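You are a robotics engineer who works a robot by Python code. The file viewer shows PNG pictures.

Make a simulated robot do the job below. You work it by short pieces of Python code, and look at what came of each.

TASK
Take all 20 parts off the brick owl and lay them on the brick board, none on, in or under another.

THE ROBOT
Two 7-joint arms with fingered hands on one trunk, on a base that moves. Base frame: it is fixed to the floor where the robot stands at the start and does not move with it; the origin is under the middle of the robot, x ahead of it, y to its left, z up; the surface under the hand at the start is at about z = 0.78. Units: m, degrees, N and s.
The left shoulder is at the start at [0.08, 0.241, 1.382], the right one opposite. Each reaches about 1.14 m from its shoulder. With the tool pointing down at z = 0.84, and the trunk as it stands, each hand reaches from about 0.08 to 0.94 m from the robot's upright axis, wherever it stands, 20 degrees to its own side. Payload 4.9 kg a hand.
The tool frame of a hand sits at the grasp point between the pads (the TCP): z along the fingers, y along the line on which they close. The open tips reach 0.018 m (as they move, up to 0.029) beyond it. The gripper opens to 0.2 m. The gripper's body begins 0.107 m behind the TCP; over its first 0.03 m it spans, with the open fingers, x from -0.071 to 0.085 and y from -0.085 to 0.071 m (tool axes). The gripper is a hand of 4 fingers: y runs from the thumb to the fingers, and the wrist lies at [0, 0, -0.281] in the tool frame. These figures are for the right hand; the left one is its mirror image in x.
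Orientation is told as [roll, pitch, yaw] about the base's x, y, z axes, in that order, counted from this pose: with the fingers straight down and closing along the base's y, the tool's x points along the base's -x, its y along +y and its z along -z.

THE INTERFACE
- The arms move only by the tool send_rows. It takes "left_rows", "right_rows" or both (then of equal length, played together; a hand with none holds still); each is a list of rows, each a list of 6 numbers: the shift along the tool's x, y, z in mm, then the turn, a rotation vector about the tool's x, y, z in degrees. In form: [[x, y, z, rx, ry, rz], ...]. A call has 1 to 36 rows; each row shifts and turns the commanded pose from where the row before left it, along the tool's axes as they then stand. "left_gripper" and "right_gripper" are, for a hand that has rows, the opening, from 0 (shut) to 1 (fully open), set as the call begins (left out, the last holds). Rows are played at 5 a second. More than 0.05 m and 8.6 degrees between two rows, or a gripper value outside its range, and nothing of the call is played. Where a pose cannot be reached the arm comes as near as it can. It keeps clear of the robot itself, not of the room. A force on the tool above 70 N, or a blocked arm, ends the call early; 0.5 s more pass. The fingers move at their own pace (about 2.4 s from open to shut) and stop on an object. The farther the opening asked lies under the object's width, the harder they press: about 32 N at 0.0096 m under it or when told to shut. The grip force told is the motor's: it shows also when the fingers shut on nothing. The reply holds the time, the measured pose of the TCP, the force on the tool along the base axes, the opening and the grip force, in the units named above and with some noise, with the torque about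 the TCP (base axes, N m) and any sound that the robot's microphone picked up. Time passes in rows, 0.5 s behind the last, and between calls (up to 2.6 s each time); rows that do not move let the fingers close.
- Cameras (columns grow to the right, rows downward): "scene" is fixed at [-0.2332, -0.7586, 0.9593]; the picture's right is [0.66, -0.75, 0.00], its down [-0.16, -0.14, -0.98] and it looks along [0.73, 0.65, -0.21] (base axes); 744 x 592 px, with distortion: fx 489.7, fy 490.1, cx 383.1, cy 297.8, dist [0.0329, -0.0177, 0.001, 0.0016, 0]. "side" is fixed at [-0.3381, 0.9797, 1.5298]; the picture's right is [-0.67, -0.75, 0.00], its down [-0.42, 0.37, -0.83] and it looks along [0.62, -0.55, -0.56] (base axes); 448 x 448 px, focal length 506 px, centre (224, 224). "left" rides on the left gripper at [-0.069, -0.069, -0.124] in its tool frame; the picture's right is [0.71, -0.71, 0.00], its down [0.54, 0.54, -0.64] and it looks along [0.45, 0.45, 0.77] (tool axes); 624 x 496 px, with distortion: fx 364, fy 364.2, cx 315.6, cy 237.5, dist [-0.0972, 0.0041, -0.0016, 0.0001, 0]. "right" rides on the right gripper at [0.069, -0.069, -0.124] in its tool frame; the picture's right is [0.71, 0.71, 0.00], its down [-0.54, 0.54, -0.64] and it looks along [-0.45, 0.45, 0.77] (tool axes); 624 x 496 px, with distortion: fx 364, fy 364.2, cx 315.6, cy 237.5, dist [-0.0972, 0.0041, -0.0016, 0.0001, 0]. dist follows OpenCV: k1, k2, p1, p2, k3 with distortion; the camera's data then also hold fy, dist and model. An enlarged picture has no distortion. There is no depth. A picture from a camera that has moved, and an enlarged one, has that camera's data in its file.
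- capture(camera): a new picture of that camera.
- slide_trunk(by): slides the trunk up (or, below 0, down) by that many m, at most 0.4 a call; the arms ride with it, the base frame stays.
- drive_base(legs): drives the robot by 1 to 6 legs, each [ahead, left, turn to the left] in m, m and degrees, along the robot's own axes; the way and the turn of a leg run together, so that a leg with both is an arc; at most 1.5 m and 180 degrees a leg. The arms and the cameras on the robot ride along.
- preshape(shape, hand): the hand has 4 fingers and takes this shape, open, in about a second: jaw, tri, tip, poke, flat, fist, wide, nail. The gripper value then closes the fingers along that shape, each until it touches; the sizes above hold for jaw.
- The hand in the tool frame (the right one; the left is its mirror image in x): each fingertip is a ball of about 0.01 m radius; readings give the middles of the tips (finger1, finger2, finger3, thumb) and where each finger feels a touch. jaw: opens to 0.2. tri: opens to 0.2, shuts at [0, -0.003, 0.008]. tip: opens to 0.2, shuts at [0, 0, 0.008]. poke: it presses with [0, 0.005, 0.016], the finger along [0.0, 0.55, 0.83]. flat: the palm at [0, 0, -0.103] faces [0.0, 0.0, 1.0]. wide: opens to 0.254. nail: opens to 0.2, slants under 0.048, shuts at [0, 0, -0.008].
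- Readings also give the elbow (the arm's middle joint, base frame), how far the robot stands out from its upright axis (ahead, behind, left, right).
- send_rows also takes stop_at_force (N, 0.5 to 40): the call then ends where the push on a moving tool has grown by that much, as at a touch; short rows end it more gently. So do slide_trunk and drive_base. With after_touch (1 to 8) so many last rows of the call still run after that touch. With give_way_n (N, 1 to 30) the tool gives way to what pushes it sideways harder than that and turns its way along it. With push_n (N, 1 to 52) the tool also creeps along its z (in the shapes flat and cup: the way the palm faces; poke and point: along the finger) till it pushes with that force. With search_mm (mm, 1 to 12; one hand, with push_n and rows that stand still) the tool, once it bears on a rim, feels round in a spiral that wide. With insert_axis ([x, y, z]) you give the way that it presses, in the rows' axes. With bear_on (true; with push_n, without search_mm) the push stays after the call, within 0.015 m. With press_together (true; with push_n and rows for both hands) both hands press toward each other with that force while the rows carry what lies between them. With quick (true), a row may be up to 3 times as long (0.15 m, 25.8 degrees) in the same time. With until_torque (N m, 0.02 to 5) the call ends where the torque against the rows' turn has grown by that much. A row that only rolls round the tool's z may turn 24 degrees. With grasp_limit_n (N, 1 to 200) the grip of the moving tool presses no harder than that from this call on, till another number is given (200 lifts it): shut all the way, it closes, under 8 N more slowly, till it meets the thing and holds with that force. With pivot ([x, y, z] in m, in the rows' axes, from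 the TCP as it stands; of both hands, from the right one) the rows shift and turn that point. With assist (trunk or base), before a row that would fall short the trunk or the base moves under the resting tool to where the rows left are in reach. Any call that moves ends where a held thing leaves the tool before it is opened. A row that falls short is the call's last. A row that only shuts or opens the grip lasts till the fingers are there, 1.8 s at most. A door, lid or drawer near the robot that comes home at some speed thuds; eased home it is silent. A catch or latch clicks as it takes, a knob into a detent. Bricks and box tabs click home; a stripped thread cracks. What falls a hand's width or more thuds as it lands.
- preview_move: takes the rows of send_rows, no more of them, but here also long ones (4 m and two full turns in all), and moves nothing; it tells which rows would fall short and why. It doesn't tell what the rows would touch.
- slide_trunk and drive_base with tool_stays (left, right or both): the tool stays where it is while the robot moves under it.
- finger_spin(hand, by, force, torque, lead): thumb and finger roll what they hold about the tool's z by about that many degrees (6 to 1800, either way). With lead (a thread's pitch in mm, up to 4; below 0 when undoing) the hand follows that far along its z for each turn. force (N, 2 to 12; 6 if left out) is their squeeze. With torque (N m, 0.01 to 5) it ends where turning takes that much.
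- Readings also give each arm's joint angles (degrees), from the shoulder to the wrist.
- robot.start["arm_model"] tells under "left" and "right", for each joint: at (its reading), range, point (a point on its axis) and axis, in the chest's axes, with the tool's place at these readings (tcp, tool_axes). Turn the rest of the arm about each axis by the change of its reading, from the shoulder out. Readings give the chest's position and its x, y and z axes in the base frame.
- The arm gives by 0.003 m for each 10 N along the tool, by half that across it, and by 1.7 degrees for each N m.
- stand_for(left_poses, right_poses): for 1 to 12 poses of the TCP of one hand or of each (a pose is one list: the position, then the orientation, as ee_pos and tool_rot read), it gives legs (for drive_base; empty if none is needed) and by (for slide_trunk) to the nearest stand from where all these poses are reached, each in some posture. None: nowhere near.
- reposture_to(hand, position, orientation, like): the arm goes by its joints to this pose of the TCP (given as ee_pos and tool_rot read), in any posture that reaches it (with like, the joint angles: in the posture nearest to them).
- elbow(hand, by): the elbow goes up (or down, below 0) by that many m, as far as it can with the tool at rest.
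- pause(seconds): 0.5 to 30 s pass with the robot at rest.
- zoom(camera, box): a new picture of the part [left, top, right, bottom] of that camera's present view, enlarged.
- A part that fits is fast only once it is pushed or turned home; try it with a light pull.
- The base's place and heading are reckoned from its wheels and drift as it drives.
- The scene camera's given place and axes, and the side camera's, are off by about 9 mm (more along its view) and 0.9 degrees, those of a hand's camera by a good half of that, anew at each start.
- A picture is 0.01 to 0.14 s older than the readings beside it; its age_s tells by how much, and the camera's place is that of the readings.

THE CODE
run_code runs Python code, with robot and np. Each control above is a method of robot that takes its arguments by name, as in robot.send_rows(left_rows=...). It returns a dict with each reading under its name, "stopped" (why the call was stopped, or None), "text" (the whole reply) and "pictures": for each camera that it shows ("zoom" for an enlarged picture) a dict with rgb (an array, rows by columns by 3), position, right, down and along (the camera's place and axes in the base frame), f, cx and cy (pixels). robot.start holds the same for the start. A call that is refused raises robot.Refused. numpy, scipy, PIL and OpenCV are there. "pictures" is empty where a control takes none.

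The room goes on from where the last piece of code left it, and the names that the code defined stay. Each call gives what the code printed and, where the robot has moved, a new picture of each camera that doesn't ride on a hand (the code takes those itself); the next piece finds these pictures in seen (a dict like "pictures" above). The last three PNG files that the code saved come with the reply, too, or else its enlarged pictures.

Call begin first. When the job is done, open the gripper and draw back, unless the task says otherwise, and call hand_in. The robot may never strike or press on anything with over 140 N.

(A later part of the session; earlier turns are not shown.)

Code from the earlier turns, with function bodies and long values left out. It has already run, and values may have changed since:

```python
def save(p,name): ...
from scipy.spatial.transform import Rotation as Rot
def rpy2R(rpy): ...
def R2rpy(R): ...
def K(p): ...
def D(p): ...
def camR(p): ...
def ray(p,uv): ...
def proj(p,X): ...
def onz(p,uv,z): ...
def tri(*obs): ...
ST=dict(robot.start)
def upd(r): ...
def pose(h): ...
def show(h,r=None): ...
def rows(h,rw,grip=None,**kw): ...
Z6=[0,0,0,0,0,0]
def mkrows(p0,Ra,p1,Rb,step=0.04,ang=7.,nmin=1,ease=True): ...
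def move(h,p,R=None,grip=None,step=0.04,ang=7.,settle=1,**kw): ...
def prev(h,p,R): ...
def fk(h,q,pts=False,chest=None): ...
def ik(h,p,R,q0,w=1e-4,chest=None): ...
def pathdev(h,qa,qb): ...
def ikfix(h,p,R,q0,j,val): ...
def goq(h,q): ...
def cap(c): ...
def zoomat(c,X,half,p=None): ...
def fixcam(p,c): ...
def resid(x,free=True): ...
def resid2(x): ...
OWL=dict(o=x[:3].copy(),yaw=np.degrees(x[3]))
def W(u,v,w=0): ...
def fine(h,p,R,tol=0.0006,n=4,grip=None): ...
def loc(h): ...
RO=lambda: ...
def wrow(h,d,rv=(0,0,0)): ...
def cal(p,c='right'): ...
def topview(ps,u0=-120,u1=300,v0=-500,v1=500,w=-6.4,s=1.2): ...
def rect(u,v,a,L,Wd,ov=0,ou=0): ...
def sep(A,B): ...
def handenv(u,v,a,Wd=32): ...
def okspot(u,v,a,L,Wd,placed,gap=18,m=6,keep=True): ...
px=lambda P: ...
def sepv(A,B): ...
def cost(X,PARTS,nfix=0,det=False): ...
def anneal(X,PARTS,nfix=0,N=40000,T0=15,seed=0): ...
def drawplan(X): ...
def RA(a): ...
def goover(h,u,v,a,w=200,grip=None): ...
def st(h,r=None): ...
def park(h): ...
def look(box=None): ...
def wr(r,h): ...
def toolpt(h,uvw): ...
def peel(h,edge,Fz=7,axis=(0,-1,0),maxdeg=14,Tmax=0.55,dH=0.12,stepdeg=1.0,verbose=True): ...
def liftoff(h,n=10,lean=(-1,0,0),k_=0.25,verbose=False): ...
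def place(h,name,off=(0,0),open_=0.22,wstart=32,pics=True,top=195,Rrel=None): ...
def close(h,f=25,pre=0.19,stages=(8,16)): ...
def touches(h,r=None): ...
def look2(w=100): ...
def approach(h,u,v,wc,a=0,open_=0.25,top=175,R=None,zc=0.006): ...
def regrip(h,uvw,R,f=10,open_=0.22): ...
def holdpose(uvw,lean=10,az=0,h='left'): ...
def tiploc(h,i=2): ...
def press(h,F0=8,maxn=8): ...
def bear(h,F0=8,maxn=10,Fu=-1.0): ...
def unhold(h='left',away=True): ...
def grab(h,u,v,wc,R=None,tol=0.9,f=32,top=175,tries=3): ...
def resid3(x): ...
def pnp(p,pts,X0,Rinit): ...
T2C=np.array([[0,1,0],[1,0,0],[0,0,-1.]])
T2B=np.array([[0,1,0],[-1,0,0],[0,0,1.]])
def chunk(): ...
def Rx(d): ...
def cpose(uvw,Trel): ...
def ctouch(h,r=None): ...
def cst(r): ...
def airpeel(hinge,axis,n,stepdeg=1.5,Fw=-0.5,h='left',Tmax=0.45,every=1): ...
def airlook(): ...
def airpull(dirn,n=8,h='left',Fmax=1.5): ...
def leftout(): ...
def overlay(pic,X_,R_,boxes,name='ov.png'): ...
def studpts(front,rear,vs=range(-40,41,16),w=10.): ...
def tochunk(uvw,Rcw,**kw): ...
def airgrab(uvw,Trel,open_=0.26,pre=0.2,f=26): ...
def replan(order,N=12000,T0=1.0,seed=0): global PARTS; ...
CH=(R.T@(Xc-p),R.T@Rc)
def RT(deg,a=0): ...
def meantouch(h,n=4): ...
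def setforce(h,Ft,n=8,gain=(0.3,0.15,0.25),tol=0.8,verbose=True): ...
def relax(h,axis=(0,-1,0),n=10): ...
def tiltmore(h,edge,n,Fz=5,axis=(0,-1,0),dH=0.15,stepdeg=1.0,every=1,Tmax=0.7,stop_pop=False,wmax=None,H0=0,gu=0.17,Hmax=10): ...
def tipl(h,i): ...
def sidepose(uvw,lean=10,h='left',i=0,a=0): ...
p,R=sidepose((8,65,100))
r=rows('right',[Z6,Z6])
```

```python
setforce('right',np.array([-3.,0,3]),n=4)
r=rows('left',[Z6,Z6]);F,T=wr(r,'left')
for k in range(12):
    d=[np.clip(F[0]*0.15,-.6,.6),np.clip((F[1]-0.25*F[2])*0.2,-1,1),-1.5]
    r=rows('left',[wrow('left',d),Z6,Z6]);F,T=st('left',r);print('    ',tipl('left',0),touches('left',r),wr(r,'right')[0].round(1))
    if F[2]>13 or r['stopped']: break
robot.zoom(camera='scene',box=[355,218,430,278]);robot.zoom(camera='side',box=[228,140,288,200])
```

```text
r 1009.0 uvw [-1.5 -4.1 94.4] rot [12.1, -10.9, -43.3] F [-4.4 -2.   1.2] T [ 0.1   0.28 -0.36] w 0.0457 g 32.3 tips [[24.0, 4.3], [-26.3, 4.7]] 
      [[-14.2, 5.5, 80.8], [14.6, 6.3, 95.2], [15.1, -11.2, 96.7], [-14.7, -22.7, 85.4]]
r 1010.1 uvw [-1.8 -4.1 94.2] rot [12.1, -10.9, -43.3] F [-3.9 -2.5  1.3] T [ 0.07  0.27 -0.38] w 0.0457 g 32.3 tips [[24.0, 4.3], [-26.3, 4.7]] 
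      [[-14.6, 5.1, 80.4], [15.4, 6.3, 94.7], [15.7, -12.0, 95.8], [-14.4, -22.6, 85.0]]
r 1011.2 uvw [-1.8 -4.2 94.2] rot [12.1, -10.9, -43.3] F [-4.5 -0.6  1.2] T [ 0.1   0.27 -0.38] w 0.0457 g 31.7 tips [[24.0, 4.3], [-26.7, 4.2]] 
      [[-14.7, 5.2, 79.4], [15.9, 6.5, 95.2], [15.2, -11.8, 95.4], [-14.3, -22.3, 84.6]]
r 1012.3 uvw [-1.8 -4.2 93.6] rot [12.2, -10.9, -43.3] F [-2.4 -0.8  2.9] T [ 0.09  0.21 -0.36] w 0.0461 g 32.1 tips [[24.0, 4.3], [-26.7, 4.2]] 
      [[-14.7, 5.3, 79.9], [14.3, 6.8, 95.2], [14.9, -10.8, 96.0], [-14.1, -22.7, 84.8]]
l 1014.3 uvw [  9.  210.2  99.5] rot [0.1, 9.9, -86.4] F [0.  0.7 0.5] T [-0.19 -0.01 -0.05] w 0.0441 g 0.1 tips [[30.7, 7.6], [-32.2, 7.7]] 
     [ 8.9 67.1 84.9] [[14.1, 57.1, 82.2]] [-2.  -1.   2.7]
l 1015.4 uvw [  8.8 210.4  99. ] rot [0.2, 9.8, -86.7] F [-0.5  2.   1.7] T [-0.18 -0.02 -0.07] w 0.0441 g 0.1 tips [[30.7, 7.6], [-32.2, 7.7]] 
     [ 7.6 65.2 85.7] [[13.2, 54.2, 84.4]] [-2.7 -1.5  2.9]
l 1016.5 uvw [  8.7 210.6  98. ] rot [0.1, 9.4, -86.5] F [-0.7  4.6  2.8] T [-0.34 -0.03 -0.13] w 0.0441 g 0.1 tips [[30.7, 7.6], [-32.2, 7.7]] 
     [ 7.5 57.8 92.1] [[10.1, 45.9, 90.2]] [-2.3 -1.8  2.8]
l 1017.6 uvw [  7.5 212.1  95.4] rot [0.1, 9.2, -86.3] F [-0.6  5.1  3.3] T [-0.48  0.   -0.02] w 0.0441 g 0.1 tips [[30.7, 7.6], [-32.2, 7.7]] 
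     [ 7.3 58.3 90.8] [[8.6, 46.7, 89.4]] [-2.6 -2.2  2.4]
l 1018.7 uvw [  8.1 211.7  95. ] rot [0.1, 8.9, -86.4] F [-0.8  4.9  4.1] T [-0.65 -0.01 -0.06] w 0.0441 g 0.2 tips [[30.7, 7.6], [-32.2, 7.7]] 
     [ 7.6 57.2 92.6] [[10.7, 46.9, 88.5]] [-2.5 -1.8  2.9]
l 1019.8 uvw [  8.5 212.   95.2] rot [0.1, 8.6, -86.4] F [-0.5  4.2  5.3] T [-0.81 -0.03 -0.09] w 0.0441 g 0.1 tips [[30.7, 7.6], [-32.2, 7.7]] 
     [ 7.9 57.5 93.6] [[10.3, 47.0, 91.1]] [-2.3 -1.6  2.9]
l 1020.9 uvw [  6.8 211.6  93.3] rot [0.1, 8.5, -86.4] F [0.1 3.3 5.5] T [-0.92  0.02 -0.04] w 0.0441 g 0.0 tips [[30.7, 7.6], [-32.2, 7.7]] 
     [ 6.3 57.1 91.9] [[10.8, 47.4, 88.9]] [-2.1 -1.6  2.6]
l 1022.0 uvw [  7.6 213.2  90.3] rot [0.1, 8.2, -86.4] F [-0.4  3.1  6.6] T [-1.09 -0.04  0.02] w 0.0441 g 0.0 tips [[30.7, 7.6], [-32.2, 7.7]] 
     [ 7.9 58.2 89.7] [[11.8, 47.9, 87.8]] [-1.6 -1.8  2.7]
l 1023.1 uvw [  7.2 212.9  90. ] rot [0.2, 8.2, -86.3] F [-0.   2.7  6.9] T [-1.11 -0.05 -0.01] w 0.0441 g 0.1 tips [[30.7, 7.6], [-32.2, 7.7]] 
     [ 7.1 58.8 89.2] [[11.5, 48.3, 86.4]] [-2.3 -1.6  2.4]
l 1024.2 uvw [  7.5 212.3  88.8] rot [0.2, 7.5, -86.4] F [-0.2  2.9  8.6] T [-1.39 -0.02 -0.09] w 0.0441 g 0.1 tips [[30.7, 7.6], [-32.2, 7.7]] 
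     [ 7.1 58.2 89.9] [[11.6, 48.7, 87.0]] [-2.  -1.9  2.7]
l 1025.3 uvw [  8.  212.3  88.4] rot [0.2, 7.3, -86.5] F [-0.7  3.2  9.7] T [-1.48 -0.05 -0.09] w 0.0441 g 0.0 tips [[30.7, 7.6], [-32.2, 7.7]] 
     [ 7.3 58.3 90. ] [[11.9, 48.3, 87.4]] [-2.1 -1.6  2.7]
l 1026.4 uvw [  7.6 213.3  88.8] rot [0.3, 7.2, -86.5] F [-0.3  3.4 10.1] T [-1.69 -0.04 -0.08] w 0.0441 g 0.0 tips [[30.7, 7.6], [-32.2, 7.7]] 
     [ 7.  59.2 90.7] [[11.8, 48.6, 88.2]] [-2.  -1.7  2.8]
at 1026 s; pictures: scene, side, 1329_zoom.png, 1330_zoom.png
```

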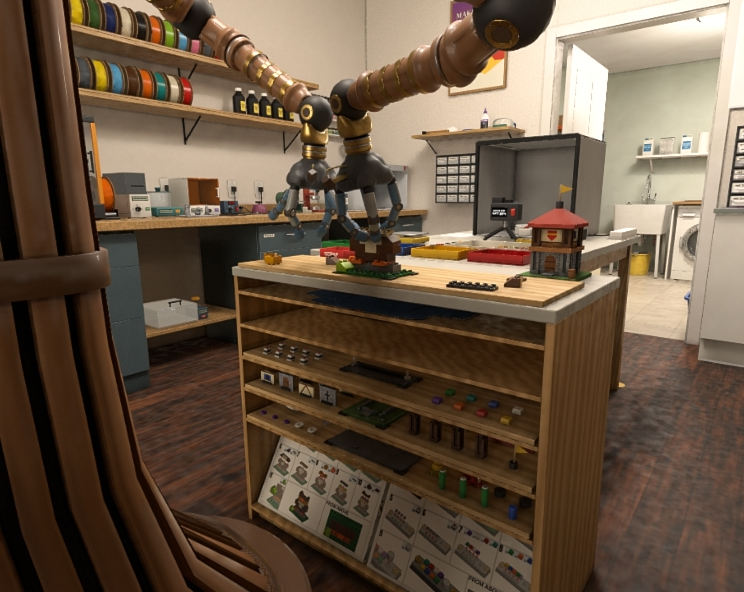

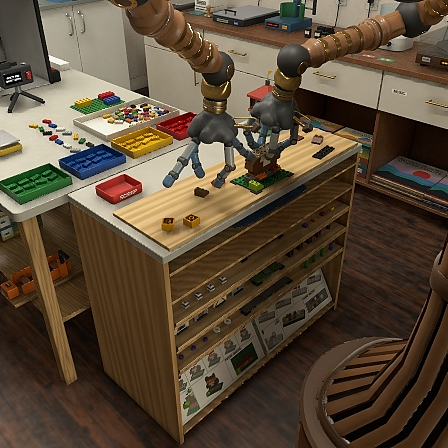

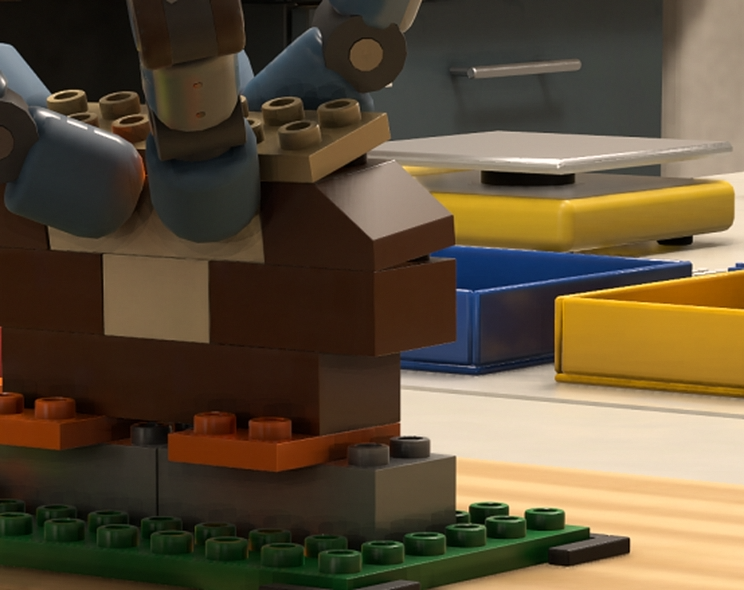

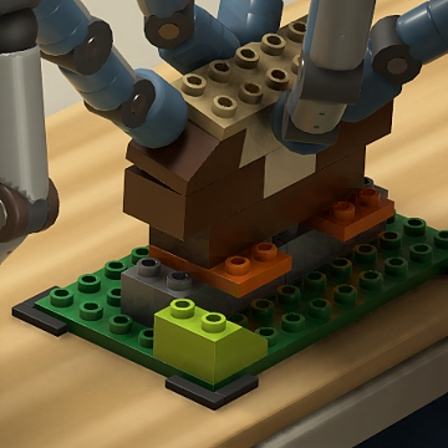

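```python
r=rows('left',[wrow('left',[0,2,3])]*6+[wrow('left',[0,10,8])]*3+[Z6]);st('left',r)
move('left',W(-20,340,220),RA(0),settle=0)
h='right'
setforce(h,np.array([0.,0,2.5]),n=4,verbose=False);st(h)
r=rows(h,[Z6]*2,grip=0.42);st(h,r)
r=rows(h,[wrow(h,[-2,0,10])]*4+[Z6]);st(h,r)
move(h,W(6,0,135),RA(0),grip=0.55,settle=2);st(h)
robot.zoom(camera='scene',box=[355,218,430,278]);robot.zoom(camera='side',box=[228,140,288,200]);zoomat('right',W(0,0,80),150)
```

```text
l 1028.9 uvw [  8.1 254.  126.9] rot [0.1, 10.1, -86.3] F [-0.  -0.3  0.7] T [ 0.01 -0.03 -0.03] w 0.0441 g 0.1 tips [[30.7, 7.6], [-32.2, 7.7]] 
r 1034.4 uvw [-2.4 -3.5 94.2] rot [12.1, -10.8, -43.3] F [-0.1  0.3  2.4] T [ 0.13  0.22 -0.31] w 0.0458 g 32.4 tips [[24.0, 4.3], [-26.7, 4.2]] 
r 1036.0 uvw [-2.  -4.2 93.3] rot [12.3, -11.3, -42.8] F [0.1 0.3 1.1] T [0.   0.02 0.02] w 0.0843 g 0.1 tips [[50.8, 8.2], [-52.1, 8.1]] 
r 1037.2 uvw [-11.2  -4.  132.7] rot [12.2, -11.3, -42.9] F [-0.3 -1.  -0.5] T [ 0.03  0.01 -0.02] w 0.0844 g 0.1 tips [[50.8, 8.2], [-52.1, 8.1]] 
r 1039.5 uvw [  5.7  -0.9 133.7] rot [0.1, 0.1, -86.3] F [-0.3  0.1  0.1] T [-0.02  0.01  0.02] w 0.1096 g 0.1 tips [[64.3, 8.2], [-65.6, 8.2]]
at 1040 s; pictures: scene, side, 1340_zoom.png, 1341_zoom.png, 1343_zoom.png
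```

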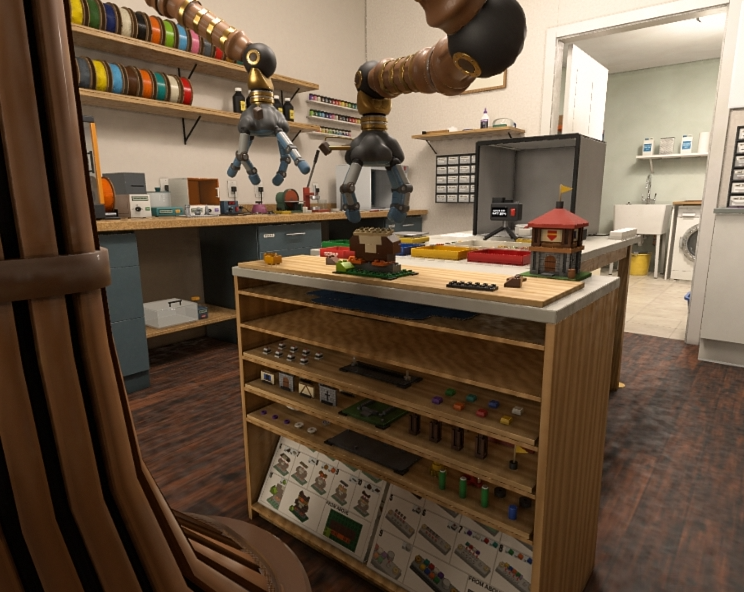

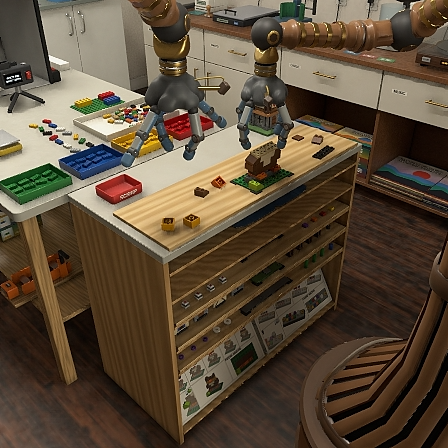

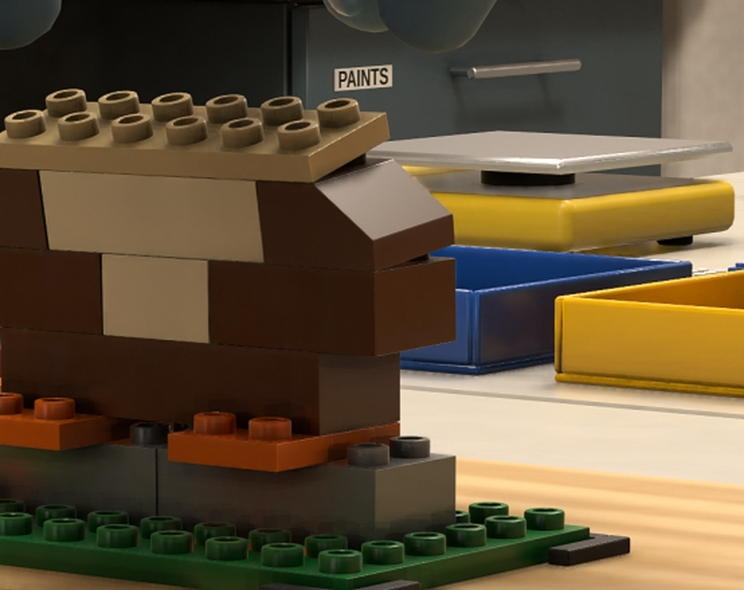

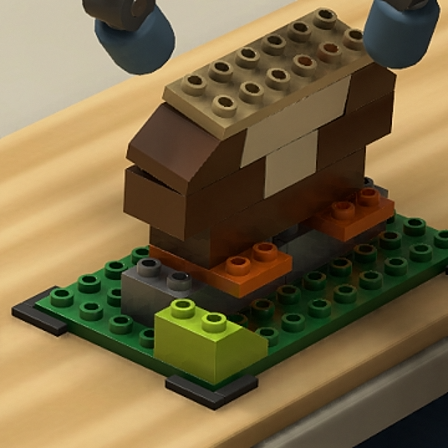

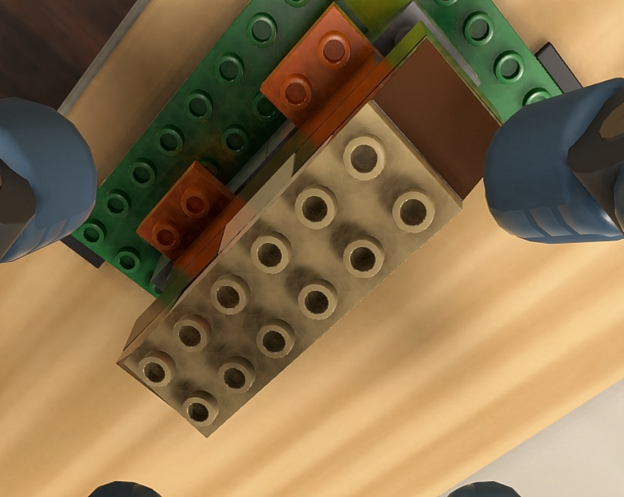

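```python
h='right'
r=move(h,W(7,0,101),RA(0),step=0.008,settle=2,stop_at_force=4);st(h,r)
fine(h,W(7,0,101),RA(0),n=2)
r=rows(h,[wrow(h,[0,0,-1.5])]*12,stop_at_force=3);F,T=st(h,r);print(touches(h,r))
for k in range(24):
    d=[np.clip((F[0]+min(3,0.15*F[2]))*0.15,-.6,.6),np.clip(F[1]*0.2,-1,1),-1.3]
    r=rows(h,[wrow(h,d),Z6,Z6]);F,T=wr(r,h)
    if k%3==2 or 'heard' in r['text']: st(h,r);print('    ',touches(h,r))
    if F[2]>33 or r['stopped']: break
st(h,r);print('    ',touches(h,r))
robot.zoom(camera='scene',box=[355,218,430,278]);robot.zoom(camera='side',box=[228,140,288,200])
```

```text
r 1041.6 uvw [  8.4   0.8 102.1] rot [0.1, 0.1, -86.3] F [-0.  -0.2  0.5] T [ 0.02 -0.01 -0.01] w 0.1096 g 0.0 tips [[64.3, 8.2], [-65.6, 8.2]] 
r 1045.3 uvw [ 9.   0.3 95.4] rot [0.1, -0.4, -86.4] F [ 0.6 -1.8  1.7] T [-0.19 -0.05  0.  ] w 0.11 g 0.0 tips [[64.3, 8.2], [-65.6, 8.2]] ['stopped in row 7 (right hand): the force on the tool changed by as much as was asked; the commanded pose now l']
[[12.4, -63.4, 78.8]]
r 1047.7 uvw [ 8.1 -0.3 94. ] rot [0.1, -0.7, -86.3] F [ 0.3 -1.1  6.6] T [-0.36 -0.01  0.  ] w 0.1103 g 0.0 tips [[64.3, 8.2], [-65.6, 8.2]] 
     [[9.3, 60.1, 78.4], [7.6, -63.9, 77.8]]
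r 1050.7 uvw [ 8.7  1.2 91.3] rot [0.2, -0.4, -86.5] F [-1.7 -1.1 11.5] T [-0.07  0.05 -0.03] w 0.1099 g 0.0 tips [[64.3, 8.2], [-65.6, 8.2]] ['heard: click']
     [[9.7, 61.1, 76.8], [6.8, -60.5, 77.2]]
r 1053.2 uvw [10.  -1.  89.6] rot [0.2, -0.3, -86.2] F [-1.1 -1.  19.2] T [-0.3   0.   -0.08] w 0.1102 g 0.0 tips [[64.3, 8.2], [-65.6, 8.2]] 
     [[10.9, 60.2, 75.6], [9.2, -62.0, 76.0]]
r 1053.9 uvw [ 9.  -0.7 89.6] rot [0.2, -0.2, -86.2] F [-1.6 -0.2 20.9] T [-0.17  0.06 -0.15] w 0.1103 g 0.0 tips [[64.3, 8.2], [-65.6, 8.2]] ['heard: click']
     [[9.5, 60.4, 76.8], [8.4, -61.7, 75.9]]
r 1055.4 uvw [ 9.1 -1.  89.6] rot [0.2, -0.2, -86.3] F [-2.  -0.1 24.3] T [-0.32  0.04 -0.2 ] w 0.1104 g 0.0 tips [[64.3, 8.2], [-65.6, 8.2]] 
     [[9.7, 60.4, 76.2], [9.0, -61.8, 76.5]]
r 1056.4 uvw [11.  -0.1 88.4] rot [0.4, 0.0, -86.4] F [-1.9  0.3 25.9] T [-0.17  0.06 -0.22] w 0.1099 g 0.0 tips [[64.3, 8.2], [-65.6, 8.2]] ['heard: click']
     [[11.5, 61.2, 74.5], [11.3, -60.9, 74.8]]
r 1058.2 uvw [10.3  0.7 88.5] rot [0.3, -0.4, -86.3] F [-1.8  0.  29.7] T [-0.37  0.03 -0.16] w 0.1104 g 0.0 tips [[64.3, 8.2], [-65.6, 8.2]] 
     [[10.1, 61.0, 75.3], [10.1, -62.0, 76.5]]
r 1058.9 uvw [10.4  0.5 88.4] rot [0.3, -0.4, -86.3] F [-2.7 -0.3 33.2] T [-0.35  0.05 -0.13] w 0.1105 g 0.1 tips [[64.3, 8.2], [-65.6, 8.2]] 
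     [[10.3, 61.4, 74.1], [9.3, -60.3, 75.3]]
at 1059 s; pictures: scene, side, 1365_zoom.png, 1366_zoom.png
```

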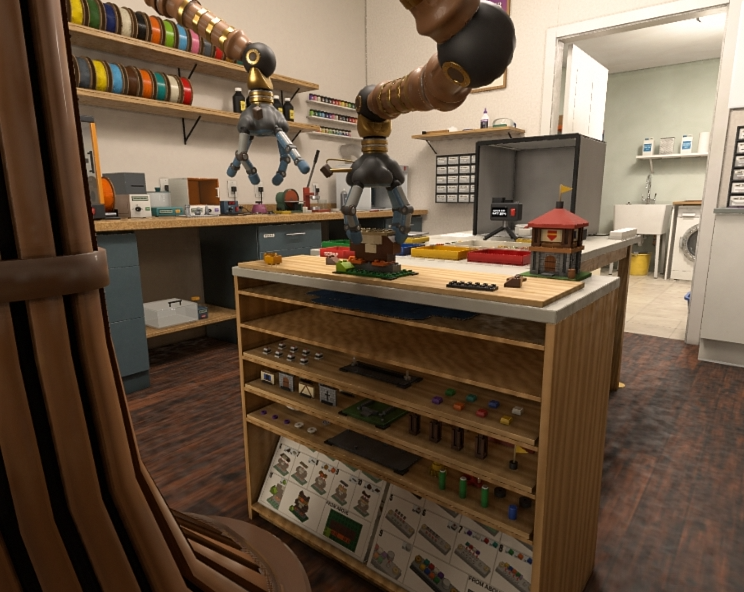

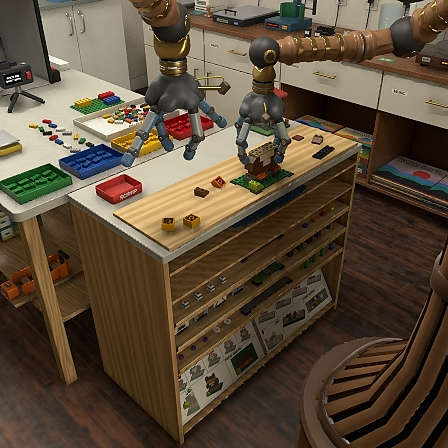

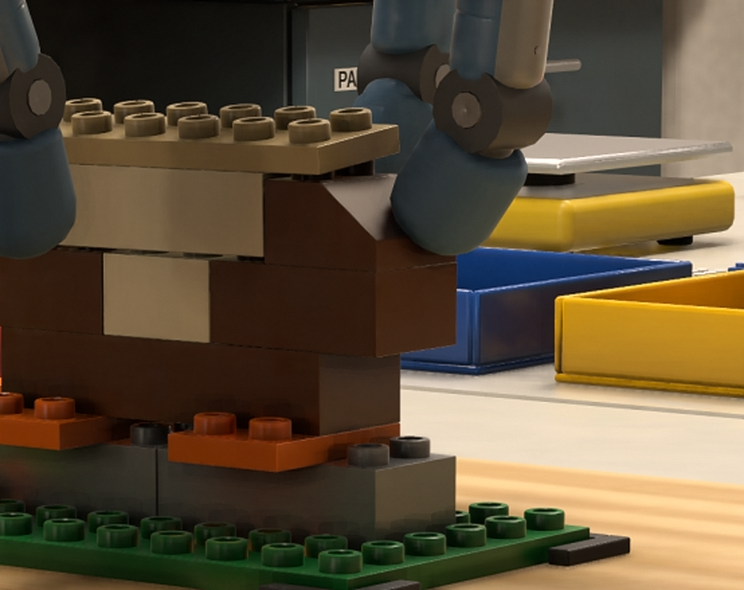

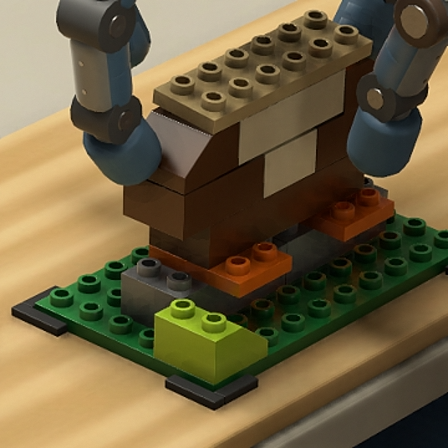

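```python
r=rows(h,[wrow(h,[0,0,3])]*6+[Z6]);st(h,r)
fine(h,W(4,0,98),RA(0),n=3);st(h)
r=rows(h,[wrow(h,[0,0,-1.5])]*12,stop_at_force=3);F,T=st(h,r);print(touches(h,r))
for k in range(20):
    d=[np.clip(F[0]*0.15,-.6,.6),np.clip(F[1]*0.2,-1,1),-1.5]
    r=rows(h,[wrow(h,d),Z6,Z6]);F,T=wr(r,h)
    if k%4==3 or 'heard' in r['text']: st(h,r);print('    ',touches(h,r))
    if F[2]>24 or r['stopped']: break
st(h,r);print('    ',touches(h,r))
setforce(h,np.array([0,0,16.]),n=4,verbose=False);st(h)
r=rows(h,[Z6]*5,grip=0.0,grasp_limit_n=5);st(h,r);print('    ',touches(h,r),np.round(np.array(r['right_fingertips'])*1000,1).tolist())
robot.zoom(camera='scene',box=[355,218,430,278]);robot.zoom(camera='side',box=[228,140,288,200])
```

```text
r 1060.8 uvw [10.4 -0.8 94.4] rot [0.2, -0.1, -86.0] F [-0.1 -0.5  4.4] T [-0.06 -0.04  0.  ] w 0.1078 g 0.0 tips [[64.3, 8.2], [-65.6, 8.2]] 
r 1063.7 uvw [ 4.2 -1.1 96.8] rot [0.0, 0.0, -86.3] F [-0.4  0.1 -0.1] T [ 0.05 -0.   -0.01] w 0.1098 g 0.1 tips [[64.3, 8.2], [-65.6, 8.2]] 
r 1065.8 uvw [ 4.5 -0.6 90.5] rot [0.0, -0.1, -86.3] F [-0.3 -0.1  1.1] T [-0.1   0.03 -0.02] w 0.1104 g 0.1 tips [[64.3, 8.2], [-65.6, 8.2]] ['stopped in row 8 (right hand): the force on the tool changed by as much as was asked; the commanded pose now l']
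[[4.7, -60.8, 75.8]]
r 1069.2 uvw [ 5.  -0.6 89.2] rot [-0.1, 0.0, -86.1] F [-1.1 -0.9 11.4] T [-0.13  0.04  0.05] w 0.1105 g 0.1 tips [[64.3, 8.2], [-65.6, 8.2]] 
     [[5.1, 60.1, 74.0], [4.9, -62.2, 74.9]]
r 1072.5 uvw [ 4.  -0.3 87.7] rot [0.1, 0.0, -86.1] F [-1.   0.1 23.2] T [-0.15 -0.04  0.02] w 0.1102 g 0.1 tips [[64.3, 8.2], [-65.6, 8.2]] 
     [[2.9, 60.5, 73.8], [4.5, -61.8, 74.0]]
r 1073.2 uvw [ 3.7 -0.5 87.5] rot [0.1, -0.1, -86.1] F [ 0.   0.6 26.3] T [-0.32 -0.01  0.04] w 0.1103 g 0.0 tips [[64.3, 8.2], [-65.6, 8.2]] 
     [[3.2, 60.3, 74.8], [4.0, -62.2, 74.4]]
r 1077.0 uvw [ 4.4 -1.  88.1] rot [0.1, 0.1, -86.3] F [ 0.5  1.5 16.1] T [-0.11 -0.03  0.01] w 0.1101 g 0.0 tips [[64.3, 8.2], [-65.6, 8.2]] 
r 1081.1 uvw [ 3.6 -1.6 84.3] rot [-0.1, -0.6, -86.3] F [ 0.1 -0.6 10.8] T [-0.35  0.    0.02] w 0.0579 g 5.0 tips [[24.2, 8.0], [-23.2, 8.3]] 
     [[4.5, 61.6, 72.8], [19.6, -1.6, 76.5], [3.9, -64.6, 72.1], [-12.5, -1.3, 76.6]] [[71.0, 0.5, 8.4], [-0.5, 24.2, 8.0], [-68.1, 1.4, 7.6], [0.5, -23.2, 8.3]]
at 1081 s; pictures: scene, side, 1388_zoom.png, 1389_zoom.png
```

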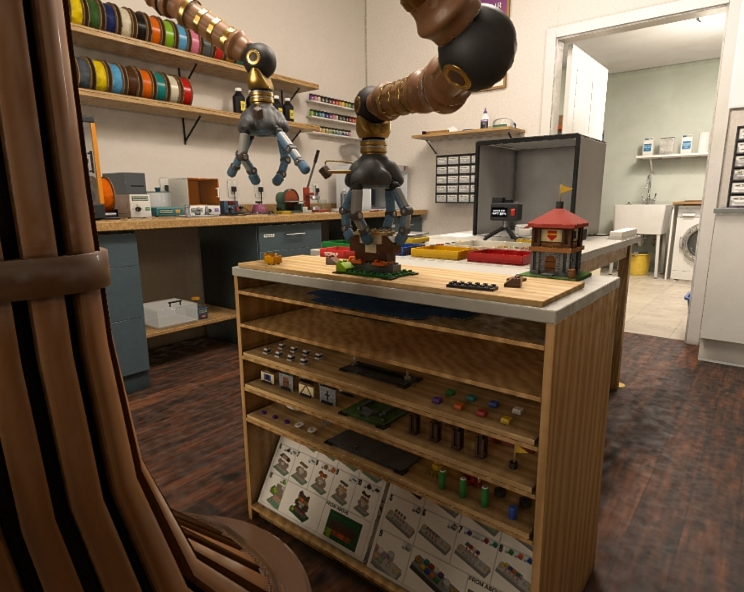

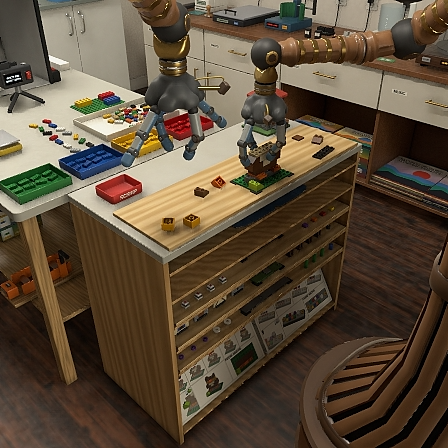

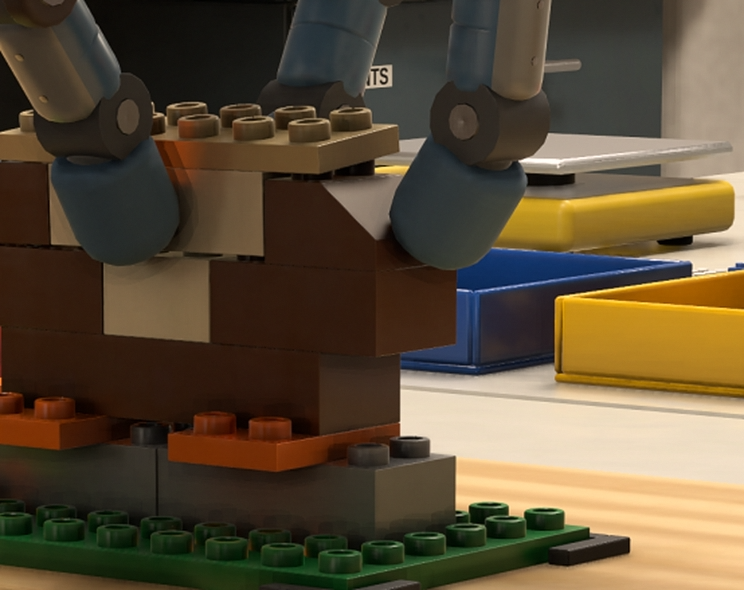

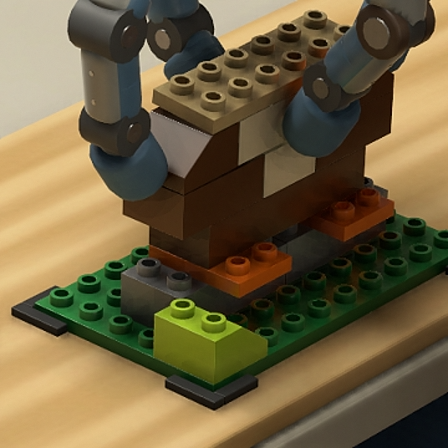

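```python
def ft(h): return np.round(np.array(ST[h+'_fingertips'])*1000,1).tolist()
for g in (12,20,26,32):
    r=rows(h,[Z6]*2,grip=0.0,grasp_limit_n=g);F,T=st(h,r);print('    ',touches(h,r),ft(h))
for k in range(6):
    if F[2]<3: break
    d=[np.clip(F[0]*0.15,-.6,.6),np.clip(F[1]*0.1,-.6,.6),1.0]
    r=rows(h,[wrow(h,d),Z6,Z6]);F,T=st(h,r);print('    ',touches(h,r),ft(h))
robot.zoom(camera='scene',box=[355,218,430,278]);robot.zoom(camera='side',box=[228,140,288,200])
```

```text
r 1081.6 uvw [ 3.6 -1.6 84.3] rot [-0.1, -0.6, -86.3] F [-0.5 -1.3  7.5] T [-0.39  0.02  0.  ] w 0.0579 g 4.4 tips [[24.2, 8.0], [-23.2, 8.3]] 
     [[3.6, 62.8, 72.3], [20.1, -1.7, 76.2], [4.3, -64.8, 71.9], [-13.1, -1.8, 75.6]] [[71.0, 0.5, 8.4], [-0.5, 24.2, 8.0], [-68.1, 1.4, 7.6], [0.5, -23.2, 8.3]]
r 1082.1 uvw [ 3.6 -1.6 84.3] rot [-0.1, -0.6, -86.3] F [-0.2 -1.   7.4] T [-0.33  0.01 -0.03] w 0.0579 g 5.4 tips [[24.2, 8.0], [-23.2, 8.3]] 
     [[3.1, 62.3, 72.8], [19.2, -1.6, 76.4], [4.2, -64.8, 71.5], [-12.3, -1.6, 77.0]] [[71.0, 0.5, 8.4], [-0.5, 24.2, 8.0], [-68.1, 1.4, 7.6], [0.5, -23.2, 8.3]]
r 1082.6 uvw [ 3.6 -1.6 84.3] rot [-0.1, -0.6, -86.3] F [-0.3 -1.3  7.1] T [-0.37 -0.01 -0.02] w 0.0579 g 5.3 tips [[24.2, 8.0], [-23.2, 8.3]] 
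     [[3.4, 62.0, 72.3], [19.8, -1.6, 76.1], [4.6, -65.6, 72.1], [-12.1, -1.4, 75.7]] [[71.0, 0.5, 8.4], [-0.5, 24.2, 8.0], [-68.1, 1.4, 7.6], [0.5, -23.2, 8.3]]
r 1083.1 uvw [ 3.7 -1.6 84.3] rot [0.0, -0.6, -86.3] F [-0.2 -0.9  6.9] T [-0.34  0.   -0.01] w 0.0579 g 5.0 tips [[24.2, 8.0], [-23.2, 8.3]] 
     [[4.4, 61.3, 72.4], [20.3, -1.7, 75.7], [3.3, -63.9, 71.8], [-12.0, -2.1, 76.3]] [[71.0, 0.5, 8.4], [-0.5, 24.2, 8.0], [-68.0, -0.6, 7.2], [0.5, -23.2, 8.3]]
r 1083.8 uvw [ 3.7 -1.6 84.3] rot [0.0, -0.6, -86.3] F [-0.2 -0.5  7.4] T [-0.35  0.02 -0.03] w 0.0579 g 5.5 tips [[24.2, 8.0], [-23.2, 8.3]] 
     [[4.0, 62.4, 72.6], [19.3, -1.9, 75.5], [3.1, -64.7, 72.5], [-11.6, -1.4, 77.0]] [[71.0, 0.5, 8.4], [-0.5, 24.2, 8.0], [-68.0, -0.6, 7.2], [0.5, -23.2, 8.3]]
r 1084.5 uvw [ 3.9 -1.6 84.6] rot [-0.1, -0.6, -86.3] F [-0.7 -1.3  4.8] T [-0.37 -0.04  0.01] w 0.0578 g 4.6 tips [[24.2, 8.0], [-23.2, 8.3]] 
     [[4.0, 62.4, 72.8], [20.4, -1.8, 76.3], [4.3, -64.3, 71.9], [-12.0, -1.7, 77.1]] [[71.0, 0.5, 8.4], [-0.5, 24.2, 8.0], [-67.9, 0.1, 7.6], [0.5, -23.2, 8.3]]
r 1085.2 uvw [ 3.3 -2.6 84.8] rot [-0.1, -0.6, -86.3] F [0.7 0.7 3. ] T [-0.34 -0.03 -0.03] w 0.0578 g 4.8 tips [[24.2, 8.0], [-23.2, 8.3]] 
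     [[4.0, 61.4, 71.8], [18.6, -2.6, 77.7], [3.0, -65.8, 73.3], [-12.9, -2.5, 76.7]] [[71.0, 0.5, 8.4], [-0.5, 24.2, 8.0], [-67.9, 0.1, 7.6], [0.5, -23.2, 8.3]]
at 1085 s; pictures: scene, side, 1398_zoom.png, 1399_zoom.png
```

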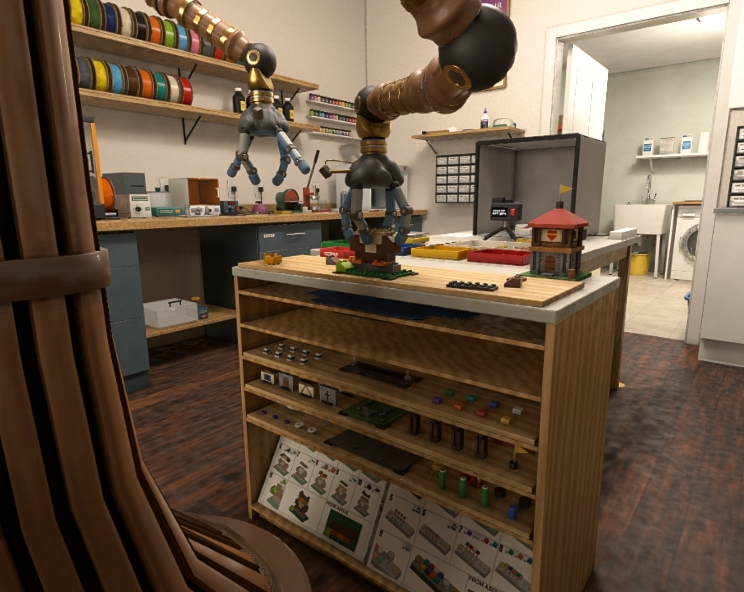

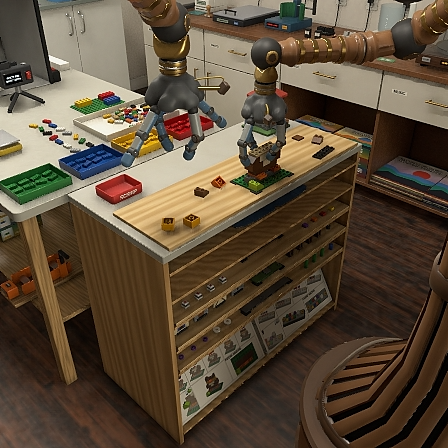

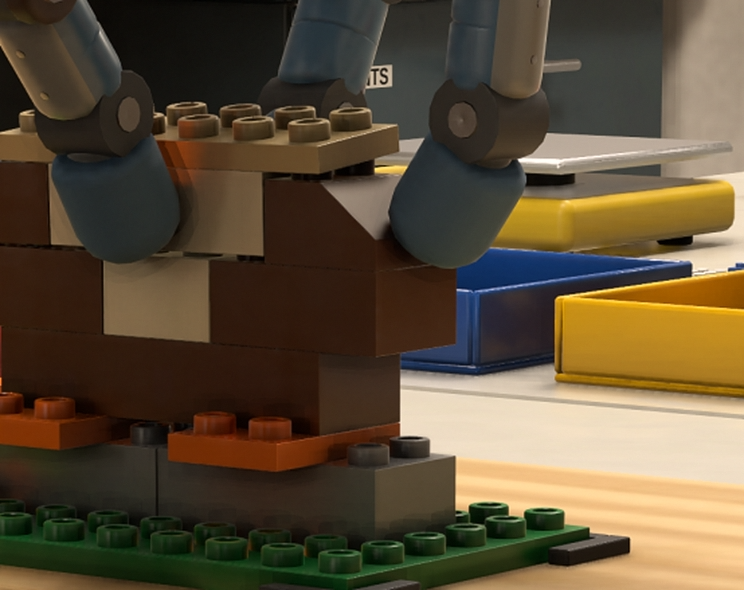

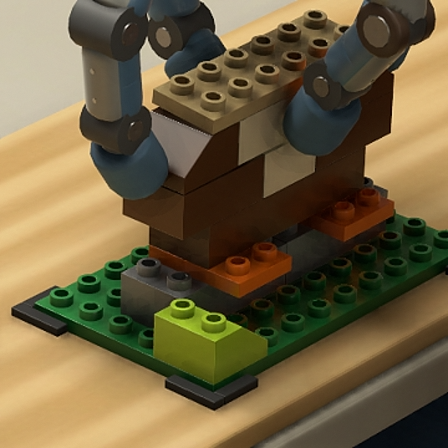

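```python
r=rows(h,[Z6]*6,grip=0.0,grasp_limit_n=32);print(r['text'])
```

```text
time_s: 1086.6
left_ee_pos: [0.5518, 0.3379, 1.0188]
left_tool_rot: [0.2, 0.0, -86.1]
left_contact_force: [0.3, -0.1, 0.0]
left_mean force: [-0.01, -0.01, -0.08]
left_wrist_torque: [-0.04, -0.02, 0.02]
left_grip_width: 0.0441
left_grasp_force: 0.1
left_shape: tip
left_fingertips: [[-0.1462, -0.0007, -0.0131], [0.0002, 0.0307, 0.0076], [0.1461, 0.0003, -0.0128], [-0.0002, -0.0322, 0.0077]]
left_joint angles: [60.2, 103.5, -121.0, 121.0, 85.5, -56.5, 62.4]
left_elbow: [0.3275, 0.6067, 1.5306]
right_ee_pos: [0.5994, -0.0035, 0.8818]
right_tool_rot: [0.0, -0.5, -86.3]
right_contact_force: [0.2, 0.1, 2.7]
right_mean force: [0.85, 0.15, 2.87]
right_wrist_torque: [-0.29, -0.02, 0.0]
right_grip_width: 0.0578
right_grasp_force: 5.0
right_shape: jaw
right_fingertips: [[0.071, 0.0005, 0.0084], [-0.0005, 0.0242, 0.008], [-0.0679, 0.0001, 0.0076], [0.0005, -0.0232, 0.0083]]
right_touch: [[0.0642, 0.0004, 0.0124], [-0.0006, 0.0162, 0.0086], [-0.063, 0.0006, 0.0131], [-0.0005, -0.0165, 0.0092]]
right_joint angles: [28.6, 51.9, -91.7, 96.7, 51.6, -93.0, 64.0]
right_elbow: [0.4079, -0.375, 1.1737]
right joints allow a turn about the tool's z of: [140.0, -250.0]
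trunk travel left (down, up): [-0.466, 0.374]
robot x, y, heading: [-0.0042, -0.0027, -0.1]
stands out: [0.678, 0.3, 0.699, 0.451]
chest position: [0.0052, 0.0015, 1.447]
chest axes: [[1.0, 0.0, -0.0043], [0.0, 1.0, -0.0014], [0.0043, 0.0014, 1.0]]
at 1087 s; pictures: scene, side
```

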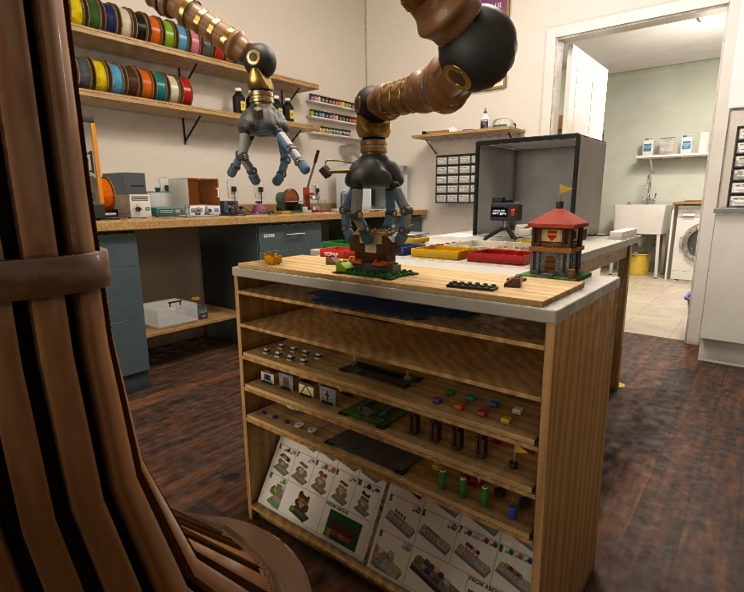

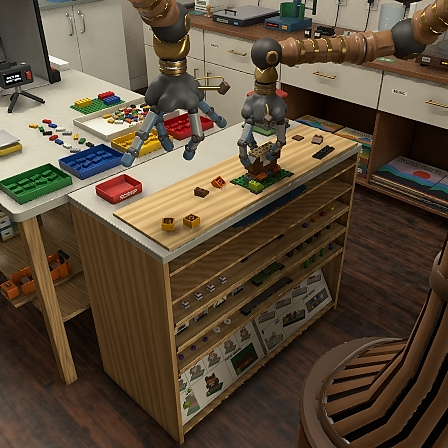

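```python
r=rows(h,[Z6]*1,grip=0.66);st(h,r);print(ft(h))
r=rows(h,[wrow(h,[0,0,4])]*3+[Z6]);r=rows(h,[Z6],grip=0.56);fine(h,W(3.7,-1,93),RA(0),n=3);st(h);print(ft(h))
r=rows(h,[wrow(h,[0,0,-1.0])]*10,stop_at_force=3);F,T=st(h,r);print(touches(h,r))
r=rows(h,[wrow(h,[0,0,-1.0]),Z6,Z6]);st(h,r)
r=rows(h,[Z6]*2,grip=0.0,grasp_limit_n=32);st(h,r);print('    ',touches(h,r),ft(h))
r=rows(h,[Z6]*4,grip=0.0,grasp_limit_n=32);st(h,r);print('    ',touches(h,r),ft(h))
robot.zoom(camera='scene',box=[355,218,430,278]);robot.zoom(camera='side',box=[228,140,288,200])
```

```text
r 1090.3 uvw [ 3.9 -1.6 83. ] rot [-0.1, 0.1, -86.3] F [ 0.  -0.   0.5] T [-0.01 -0.02  0.01] w 0.1325 g 0.0 tips [[75.5, 8.8], [-75.8, 8.5]] 
[[78.6, 0.3, 7.8], [0.5, 75.5, 8.8], [-77.2, 0.2, 7.1], [0.2, -75.8, 8.5]]
r 1095.4 uvw [ 5.7 -2.6 93.5] rot [-0.1, 0.2, -86.0] F [ 0.2  0.  -0.1] T [-0.03 -0.01  0.01] w 0.1122 g 0.0 tips [[66.5, 8.0], [-65.5, 7.9]] 
[[66.6, 0.2, 8.4], [-0.3, 66.5, 8.0], [-66.4, -0.8, 8.4], [0.4, -65.5, 7.9]]
r 1097.4 uvw [ 4.9 -2.8 89.7] rot [-0.1, 0.2, -85.9] F [ 0.2 -0.1  1.9] T [ 0.02 -0.02 -0.01] w 0.1123 g 0.1 tips [[66.5, 8.0], [-65.5, 7.9]] ['stopped in row 7 (right hand): the force on the tool changed by as much as was asked; the commanded pose now l']
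[[4.5, 57.6, 74.5], [6.5, -63.7, 74.2]]
r 1098.2 uvw [ 4.9 -2.7 89.4] rot [-0.1, 0.1, -86.0] F [0.5 0.2 3. ] T [-0.09 -0.    0.  ] w 0.112 g 0.0 tips [[66.5, 8.0], [-65.5, 7.9]] 
r 1102.2 uvw [ 4.5 -1.7 89.2] rot [-0.1, 0.2, -85.9] F [ 0.2 -0.   3.3] T [-0.01 -0.01  0.01] w 0.057 g 5.3 tips [[23.2, 8.8], [-24.1, 8.1]] 
     [[4.5, 59.1, 76.0], [19.5, -1.1, 81.3], [4.8, -62.6, 74.9], [-11.4, -1.4, 81.9]] [[64.9, 0.1, 8.0], [0.6, 23.2, 8.8], [-66.3, -0.3, 7.8], [-0.6, -24.1, 8.1]]
r 1103.1 uvw [ 4.4 -1.8 89.3] rot [0.0, 0.2, -86.0] F [1.2 0.7 1.1] T [-0.01 -0.03 -0.01] w 0.057 g 4.7 tips [[23.2, 8.8], [-24.1, 8.1]] 
     [[3.4, 59.4, 76.0], [19.0, -1.5, 80.9], [5.1, -63.2, 75.3], [-11.5, -1.8, 81.3]] [[64.9, 0.1, 8.0], [0.6, 23.2, 8.8], [-66.3, -0.3, 7.8], [-0.6, -24.1, 8.1]]
at 1103 s; pictures: scene, side, 1413_zoom.png, 1414_zoom.png
```

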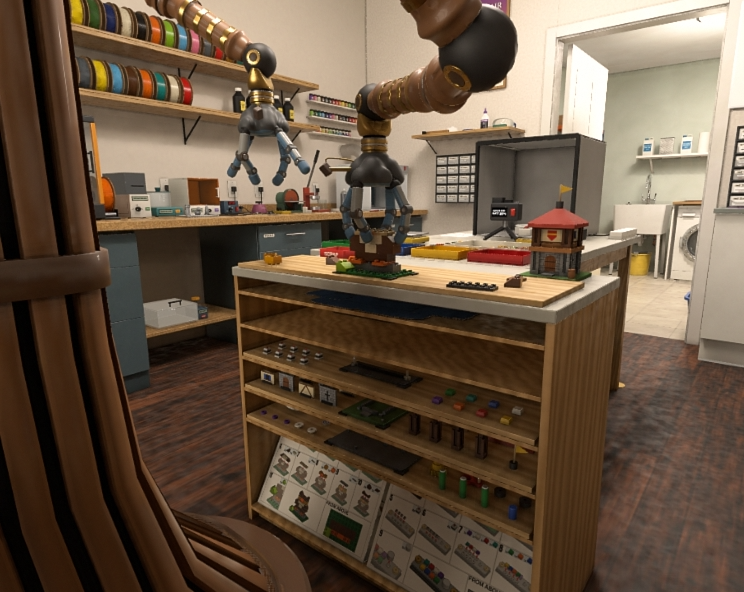

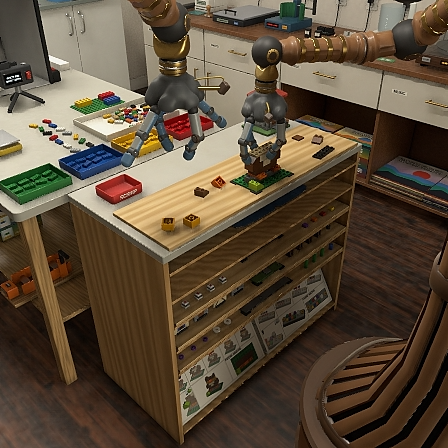

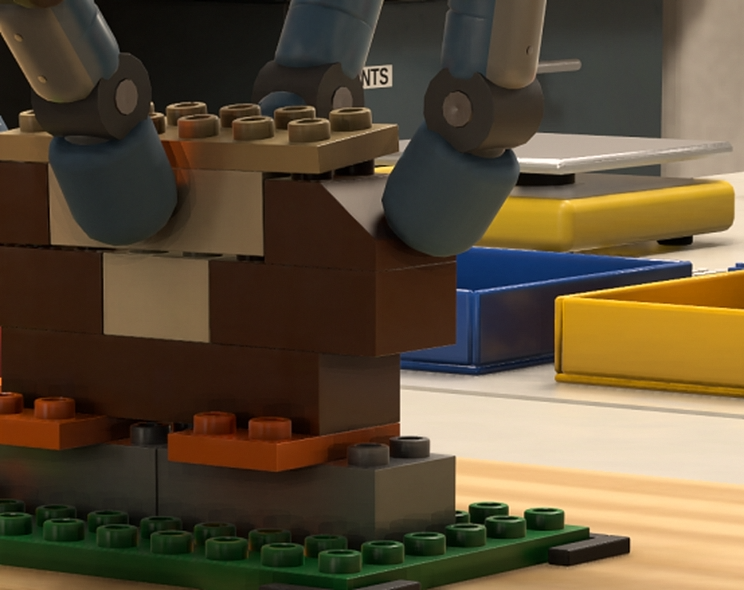

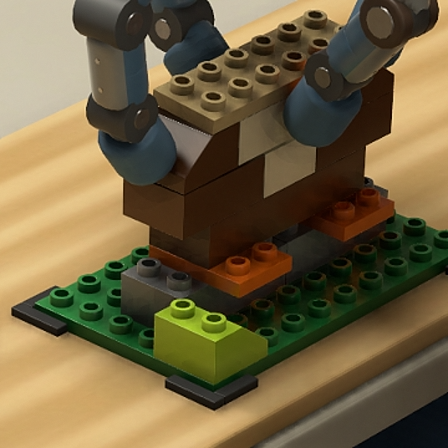

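```python
r=rows(h,[Z6],grip=0.6);r=rows(h,[wrow(h,[0,0,10])]*4+[Z6]);st(h,r)
R=RT(0,45)
move(h,W(4,-1,128),R,grip=0.42,settle=2)
r=move(h,W(4,-1,100),R,step=0.01,settle=2);fine(h,W(4,-1,100),R,n=2)
r=move(h,W(4,-1,83.3),R,step=0.005,settle=2,stop_at_force=4);fine(h,W(4,-1,83.3),R,n=4);st(h)
rows(h,[Z6],grip=0.34)
for g in (5,10,18,25):
    r=rows(h,[Z6]*3,grip=0.0,grasp_limit_n=g);F,T=st(h,r);print('   ',touches(h,r))
print(meantouch(h,3),ft(h))
print(CH,T2B,T2C)
robot.zoom(camera='scene',box=[355,218,430,278])
```

```text
r 1106.4 uvw [  2.3  -3.4 130.3] rot [-0.1, 0.2, -86.0] F [-0.2 -1.   0.3] T [-0.03  0.02 -0.01] w 0.1212 g 0.1 tips [[69.0, 8.5], [-70.3, 7.9]] 
r 1114.9 uvw [ 4.4 -1.  83.4] rot [0.3, 0.0, -41.2] F [ 0.2 -0.1  0.1] T [-0.01  0.02  0.  ] w 0.0837 g 0.1 tips [[52.8, 7.9], [-52.0, 8.1]] 
r 1117.6 uvw [ 4.3 -1.4 83. ] rot [0.2, 0.1, -41.2] F [-0.5 -0.   0.1] T [ 0.01  0.01 -0.01] w 0.0481 g 4.8 tips [[32.8, 7.1], [-31.6, 8.0]] 
    [[-11.1, 21.3, 76.1], [20.9, 20.1, 75.8], [21.2, -24.6, 74.7], [-11.4, -23.7, 75.4]]
r 1118.4 uvw [ 4.3 -1.2 83.1] rot [0.2, 0.0, -41.3] F [-0.5 -0.4 -0.1] T [-0.03  0.01 -0.02] w 0.0475 g 9.7 tips [[31.7, 7.6], [-31.6, 8.0]] 
    [[-11.5, 19.8, 77.1], [20.2, 20.4, 76.0], [20.9, -22.8, 76.0], [-10.0, -23.0, 74.3]]
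r 1119.1 uvw [ 4.3 -1.2 82.9] rot [0.2, 0.1, -41.3] F [-0.1 -0.4 -0.2] T [-0.07  0.06 -0.08] w 0.0472 g 17.8 tips [[30.9, 7.0], [-32.0, 7.2]] 
    [[-11.6, 18.9, 77.0], [21.3, 18.8, 76.0], [21.5, -22.5, 76.0], [-10.5, -23.6, 76.3]]
r 1120.0 uvw [ 4.3 -1.2 82.9] rot [0.2, 0.0, -41.3] F [-0.1 -0.8  0.1] T [-0.05  0.03 -0.04] w 0.0469 g 25.0 tips [[30.3, 6.6], [-29.6, 7.6]] 
    [[-10.0, 17.8, 77.0], [21.2, 18.6, 77.0], [20.8, -21.5, 75.4], [-10.6, -23.6, 75.9]]
[[-10.4  17.7  76.6]
 [ 20.5  18.   76.7]
 [ 20.4 -21.6  75.9]
 [-10.4 -23.5  75.7]] [[28.9, -1.4, 6.3], [-1.8, 30.0, 6.0], [-31.1, 1.4, 7.7], [-0.1, -29.6, 7.6]]
(array([-0.0365,  0.0017,  0.0141]), array([[ 0.0105,  0.9999, -0.0032],
       [ 0.9999, -0.0105, -0.0022],
       [-0.0023, -0.0032, -1.    ]])) [[ 0.  1.  0.]
 [-1.  0.  0.]
 [ 0.  0.  1.]] [[ 0.  1.  0.]
 [ 1.  0.  0.]
 [ 0.  0. -1.]]
at 1121 s; pictures: scene, side, 1432_zoom.png
```

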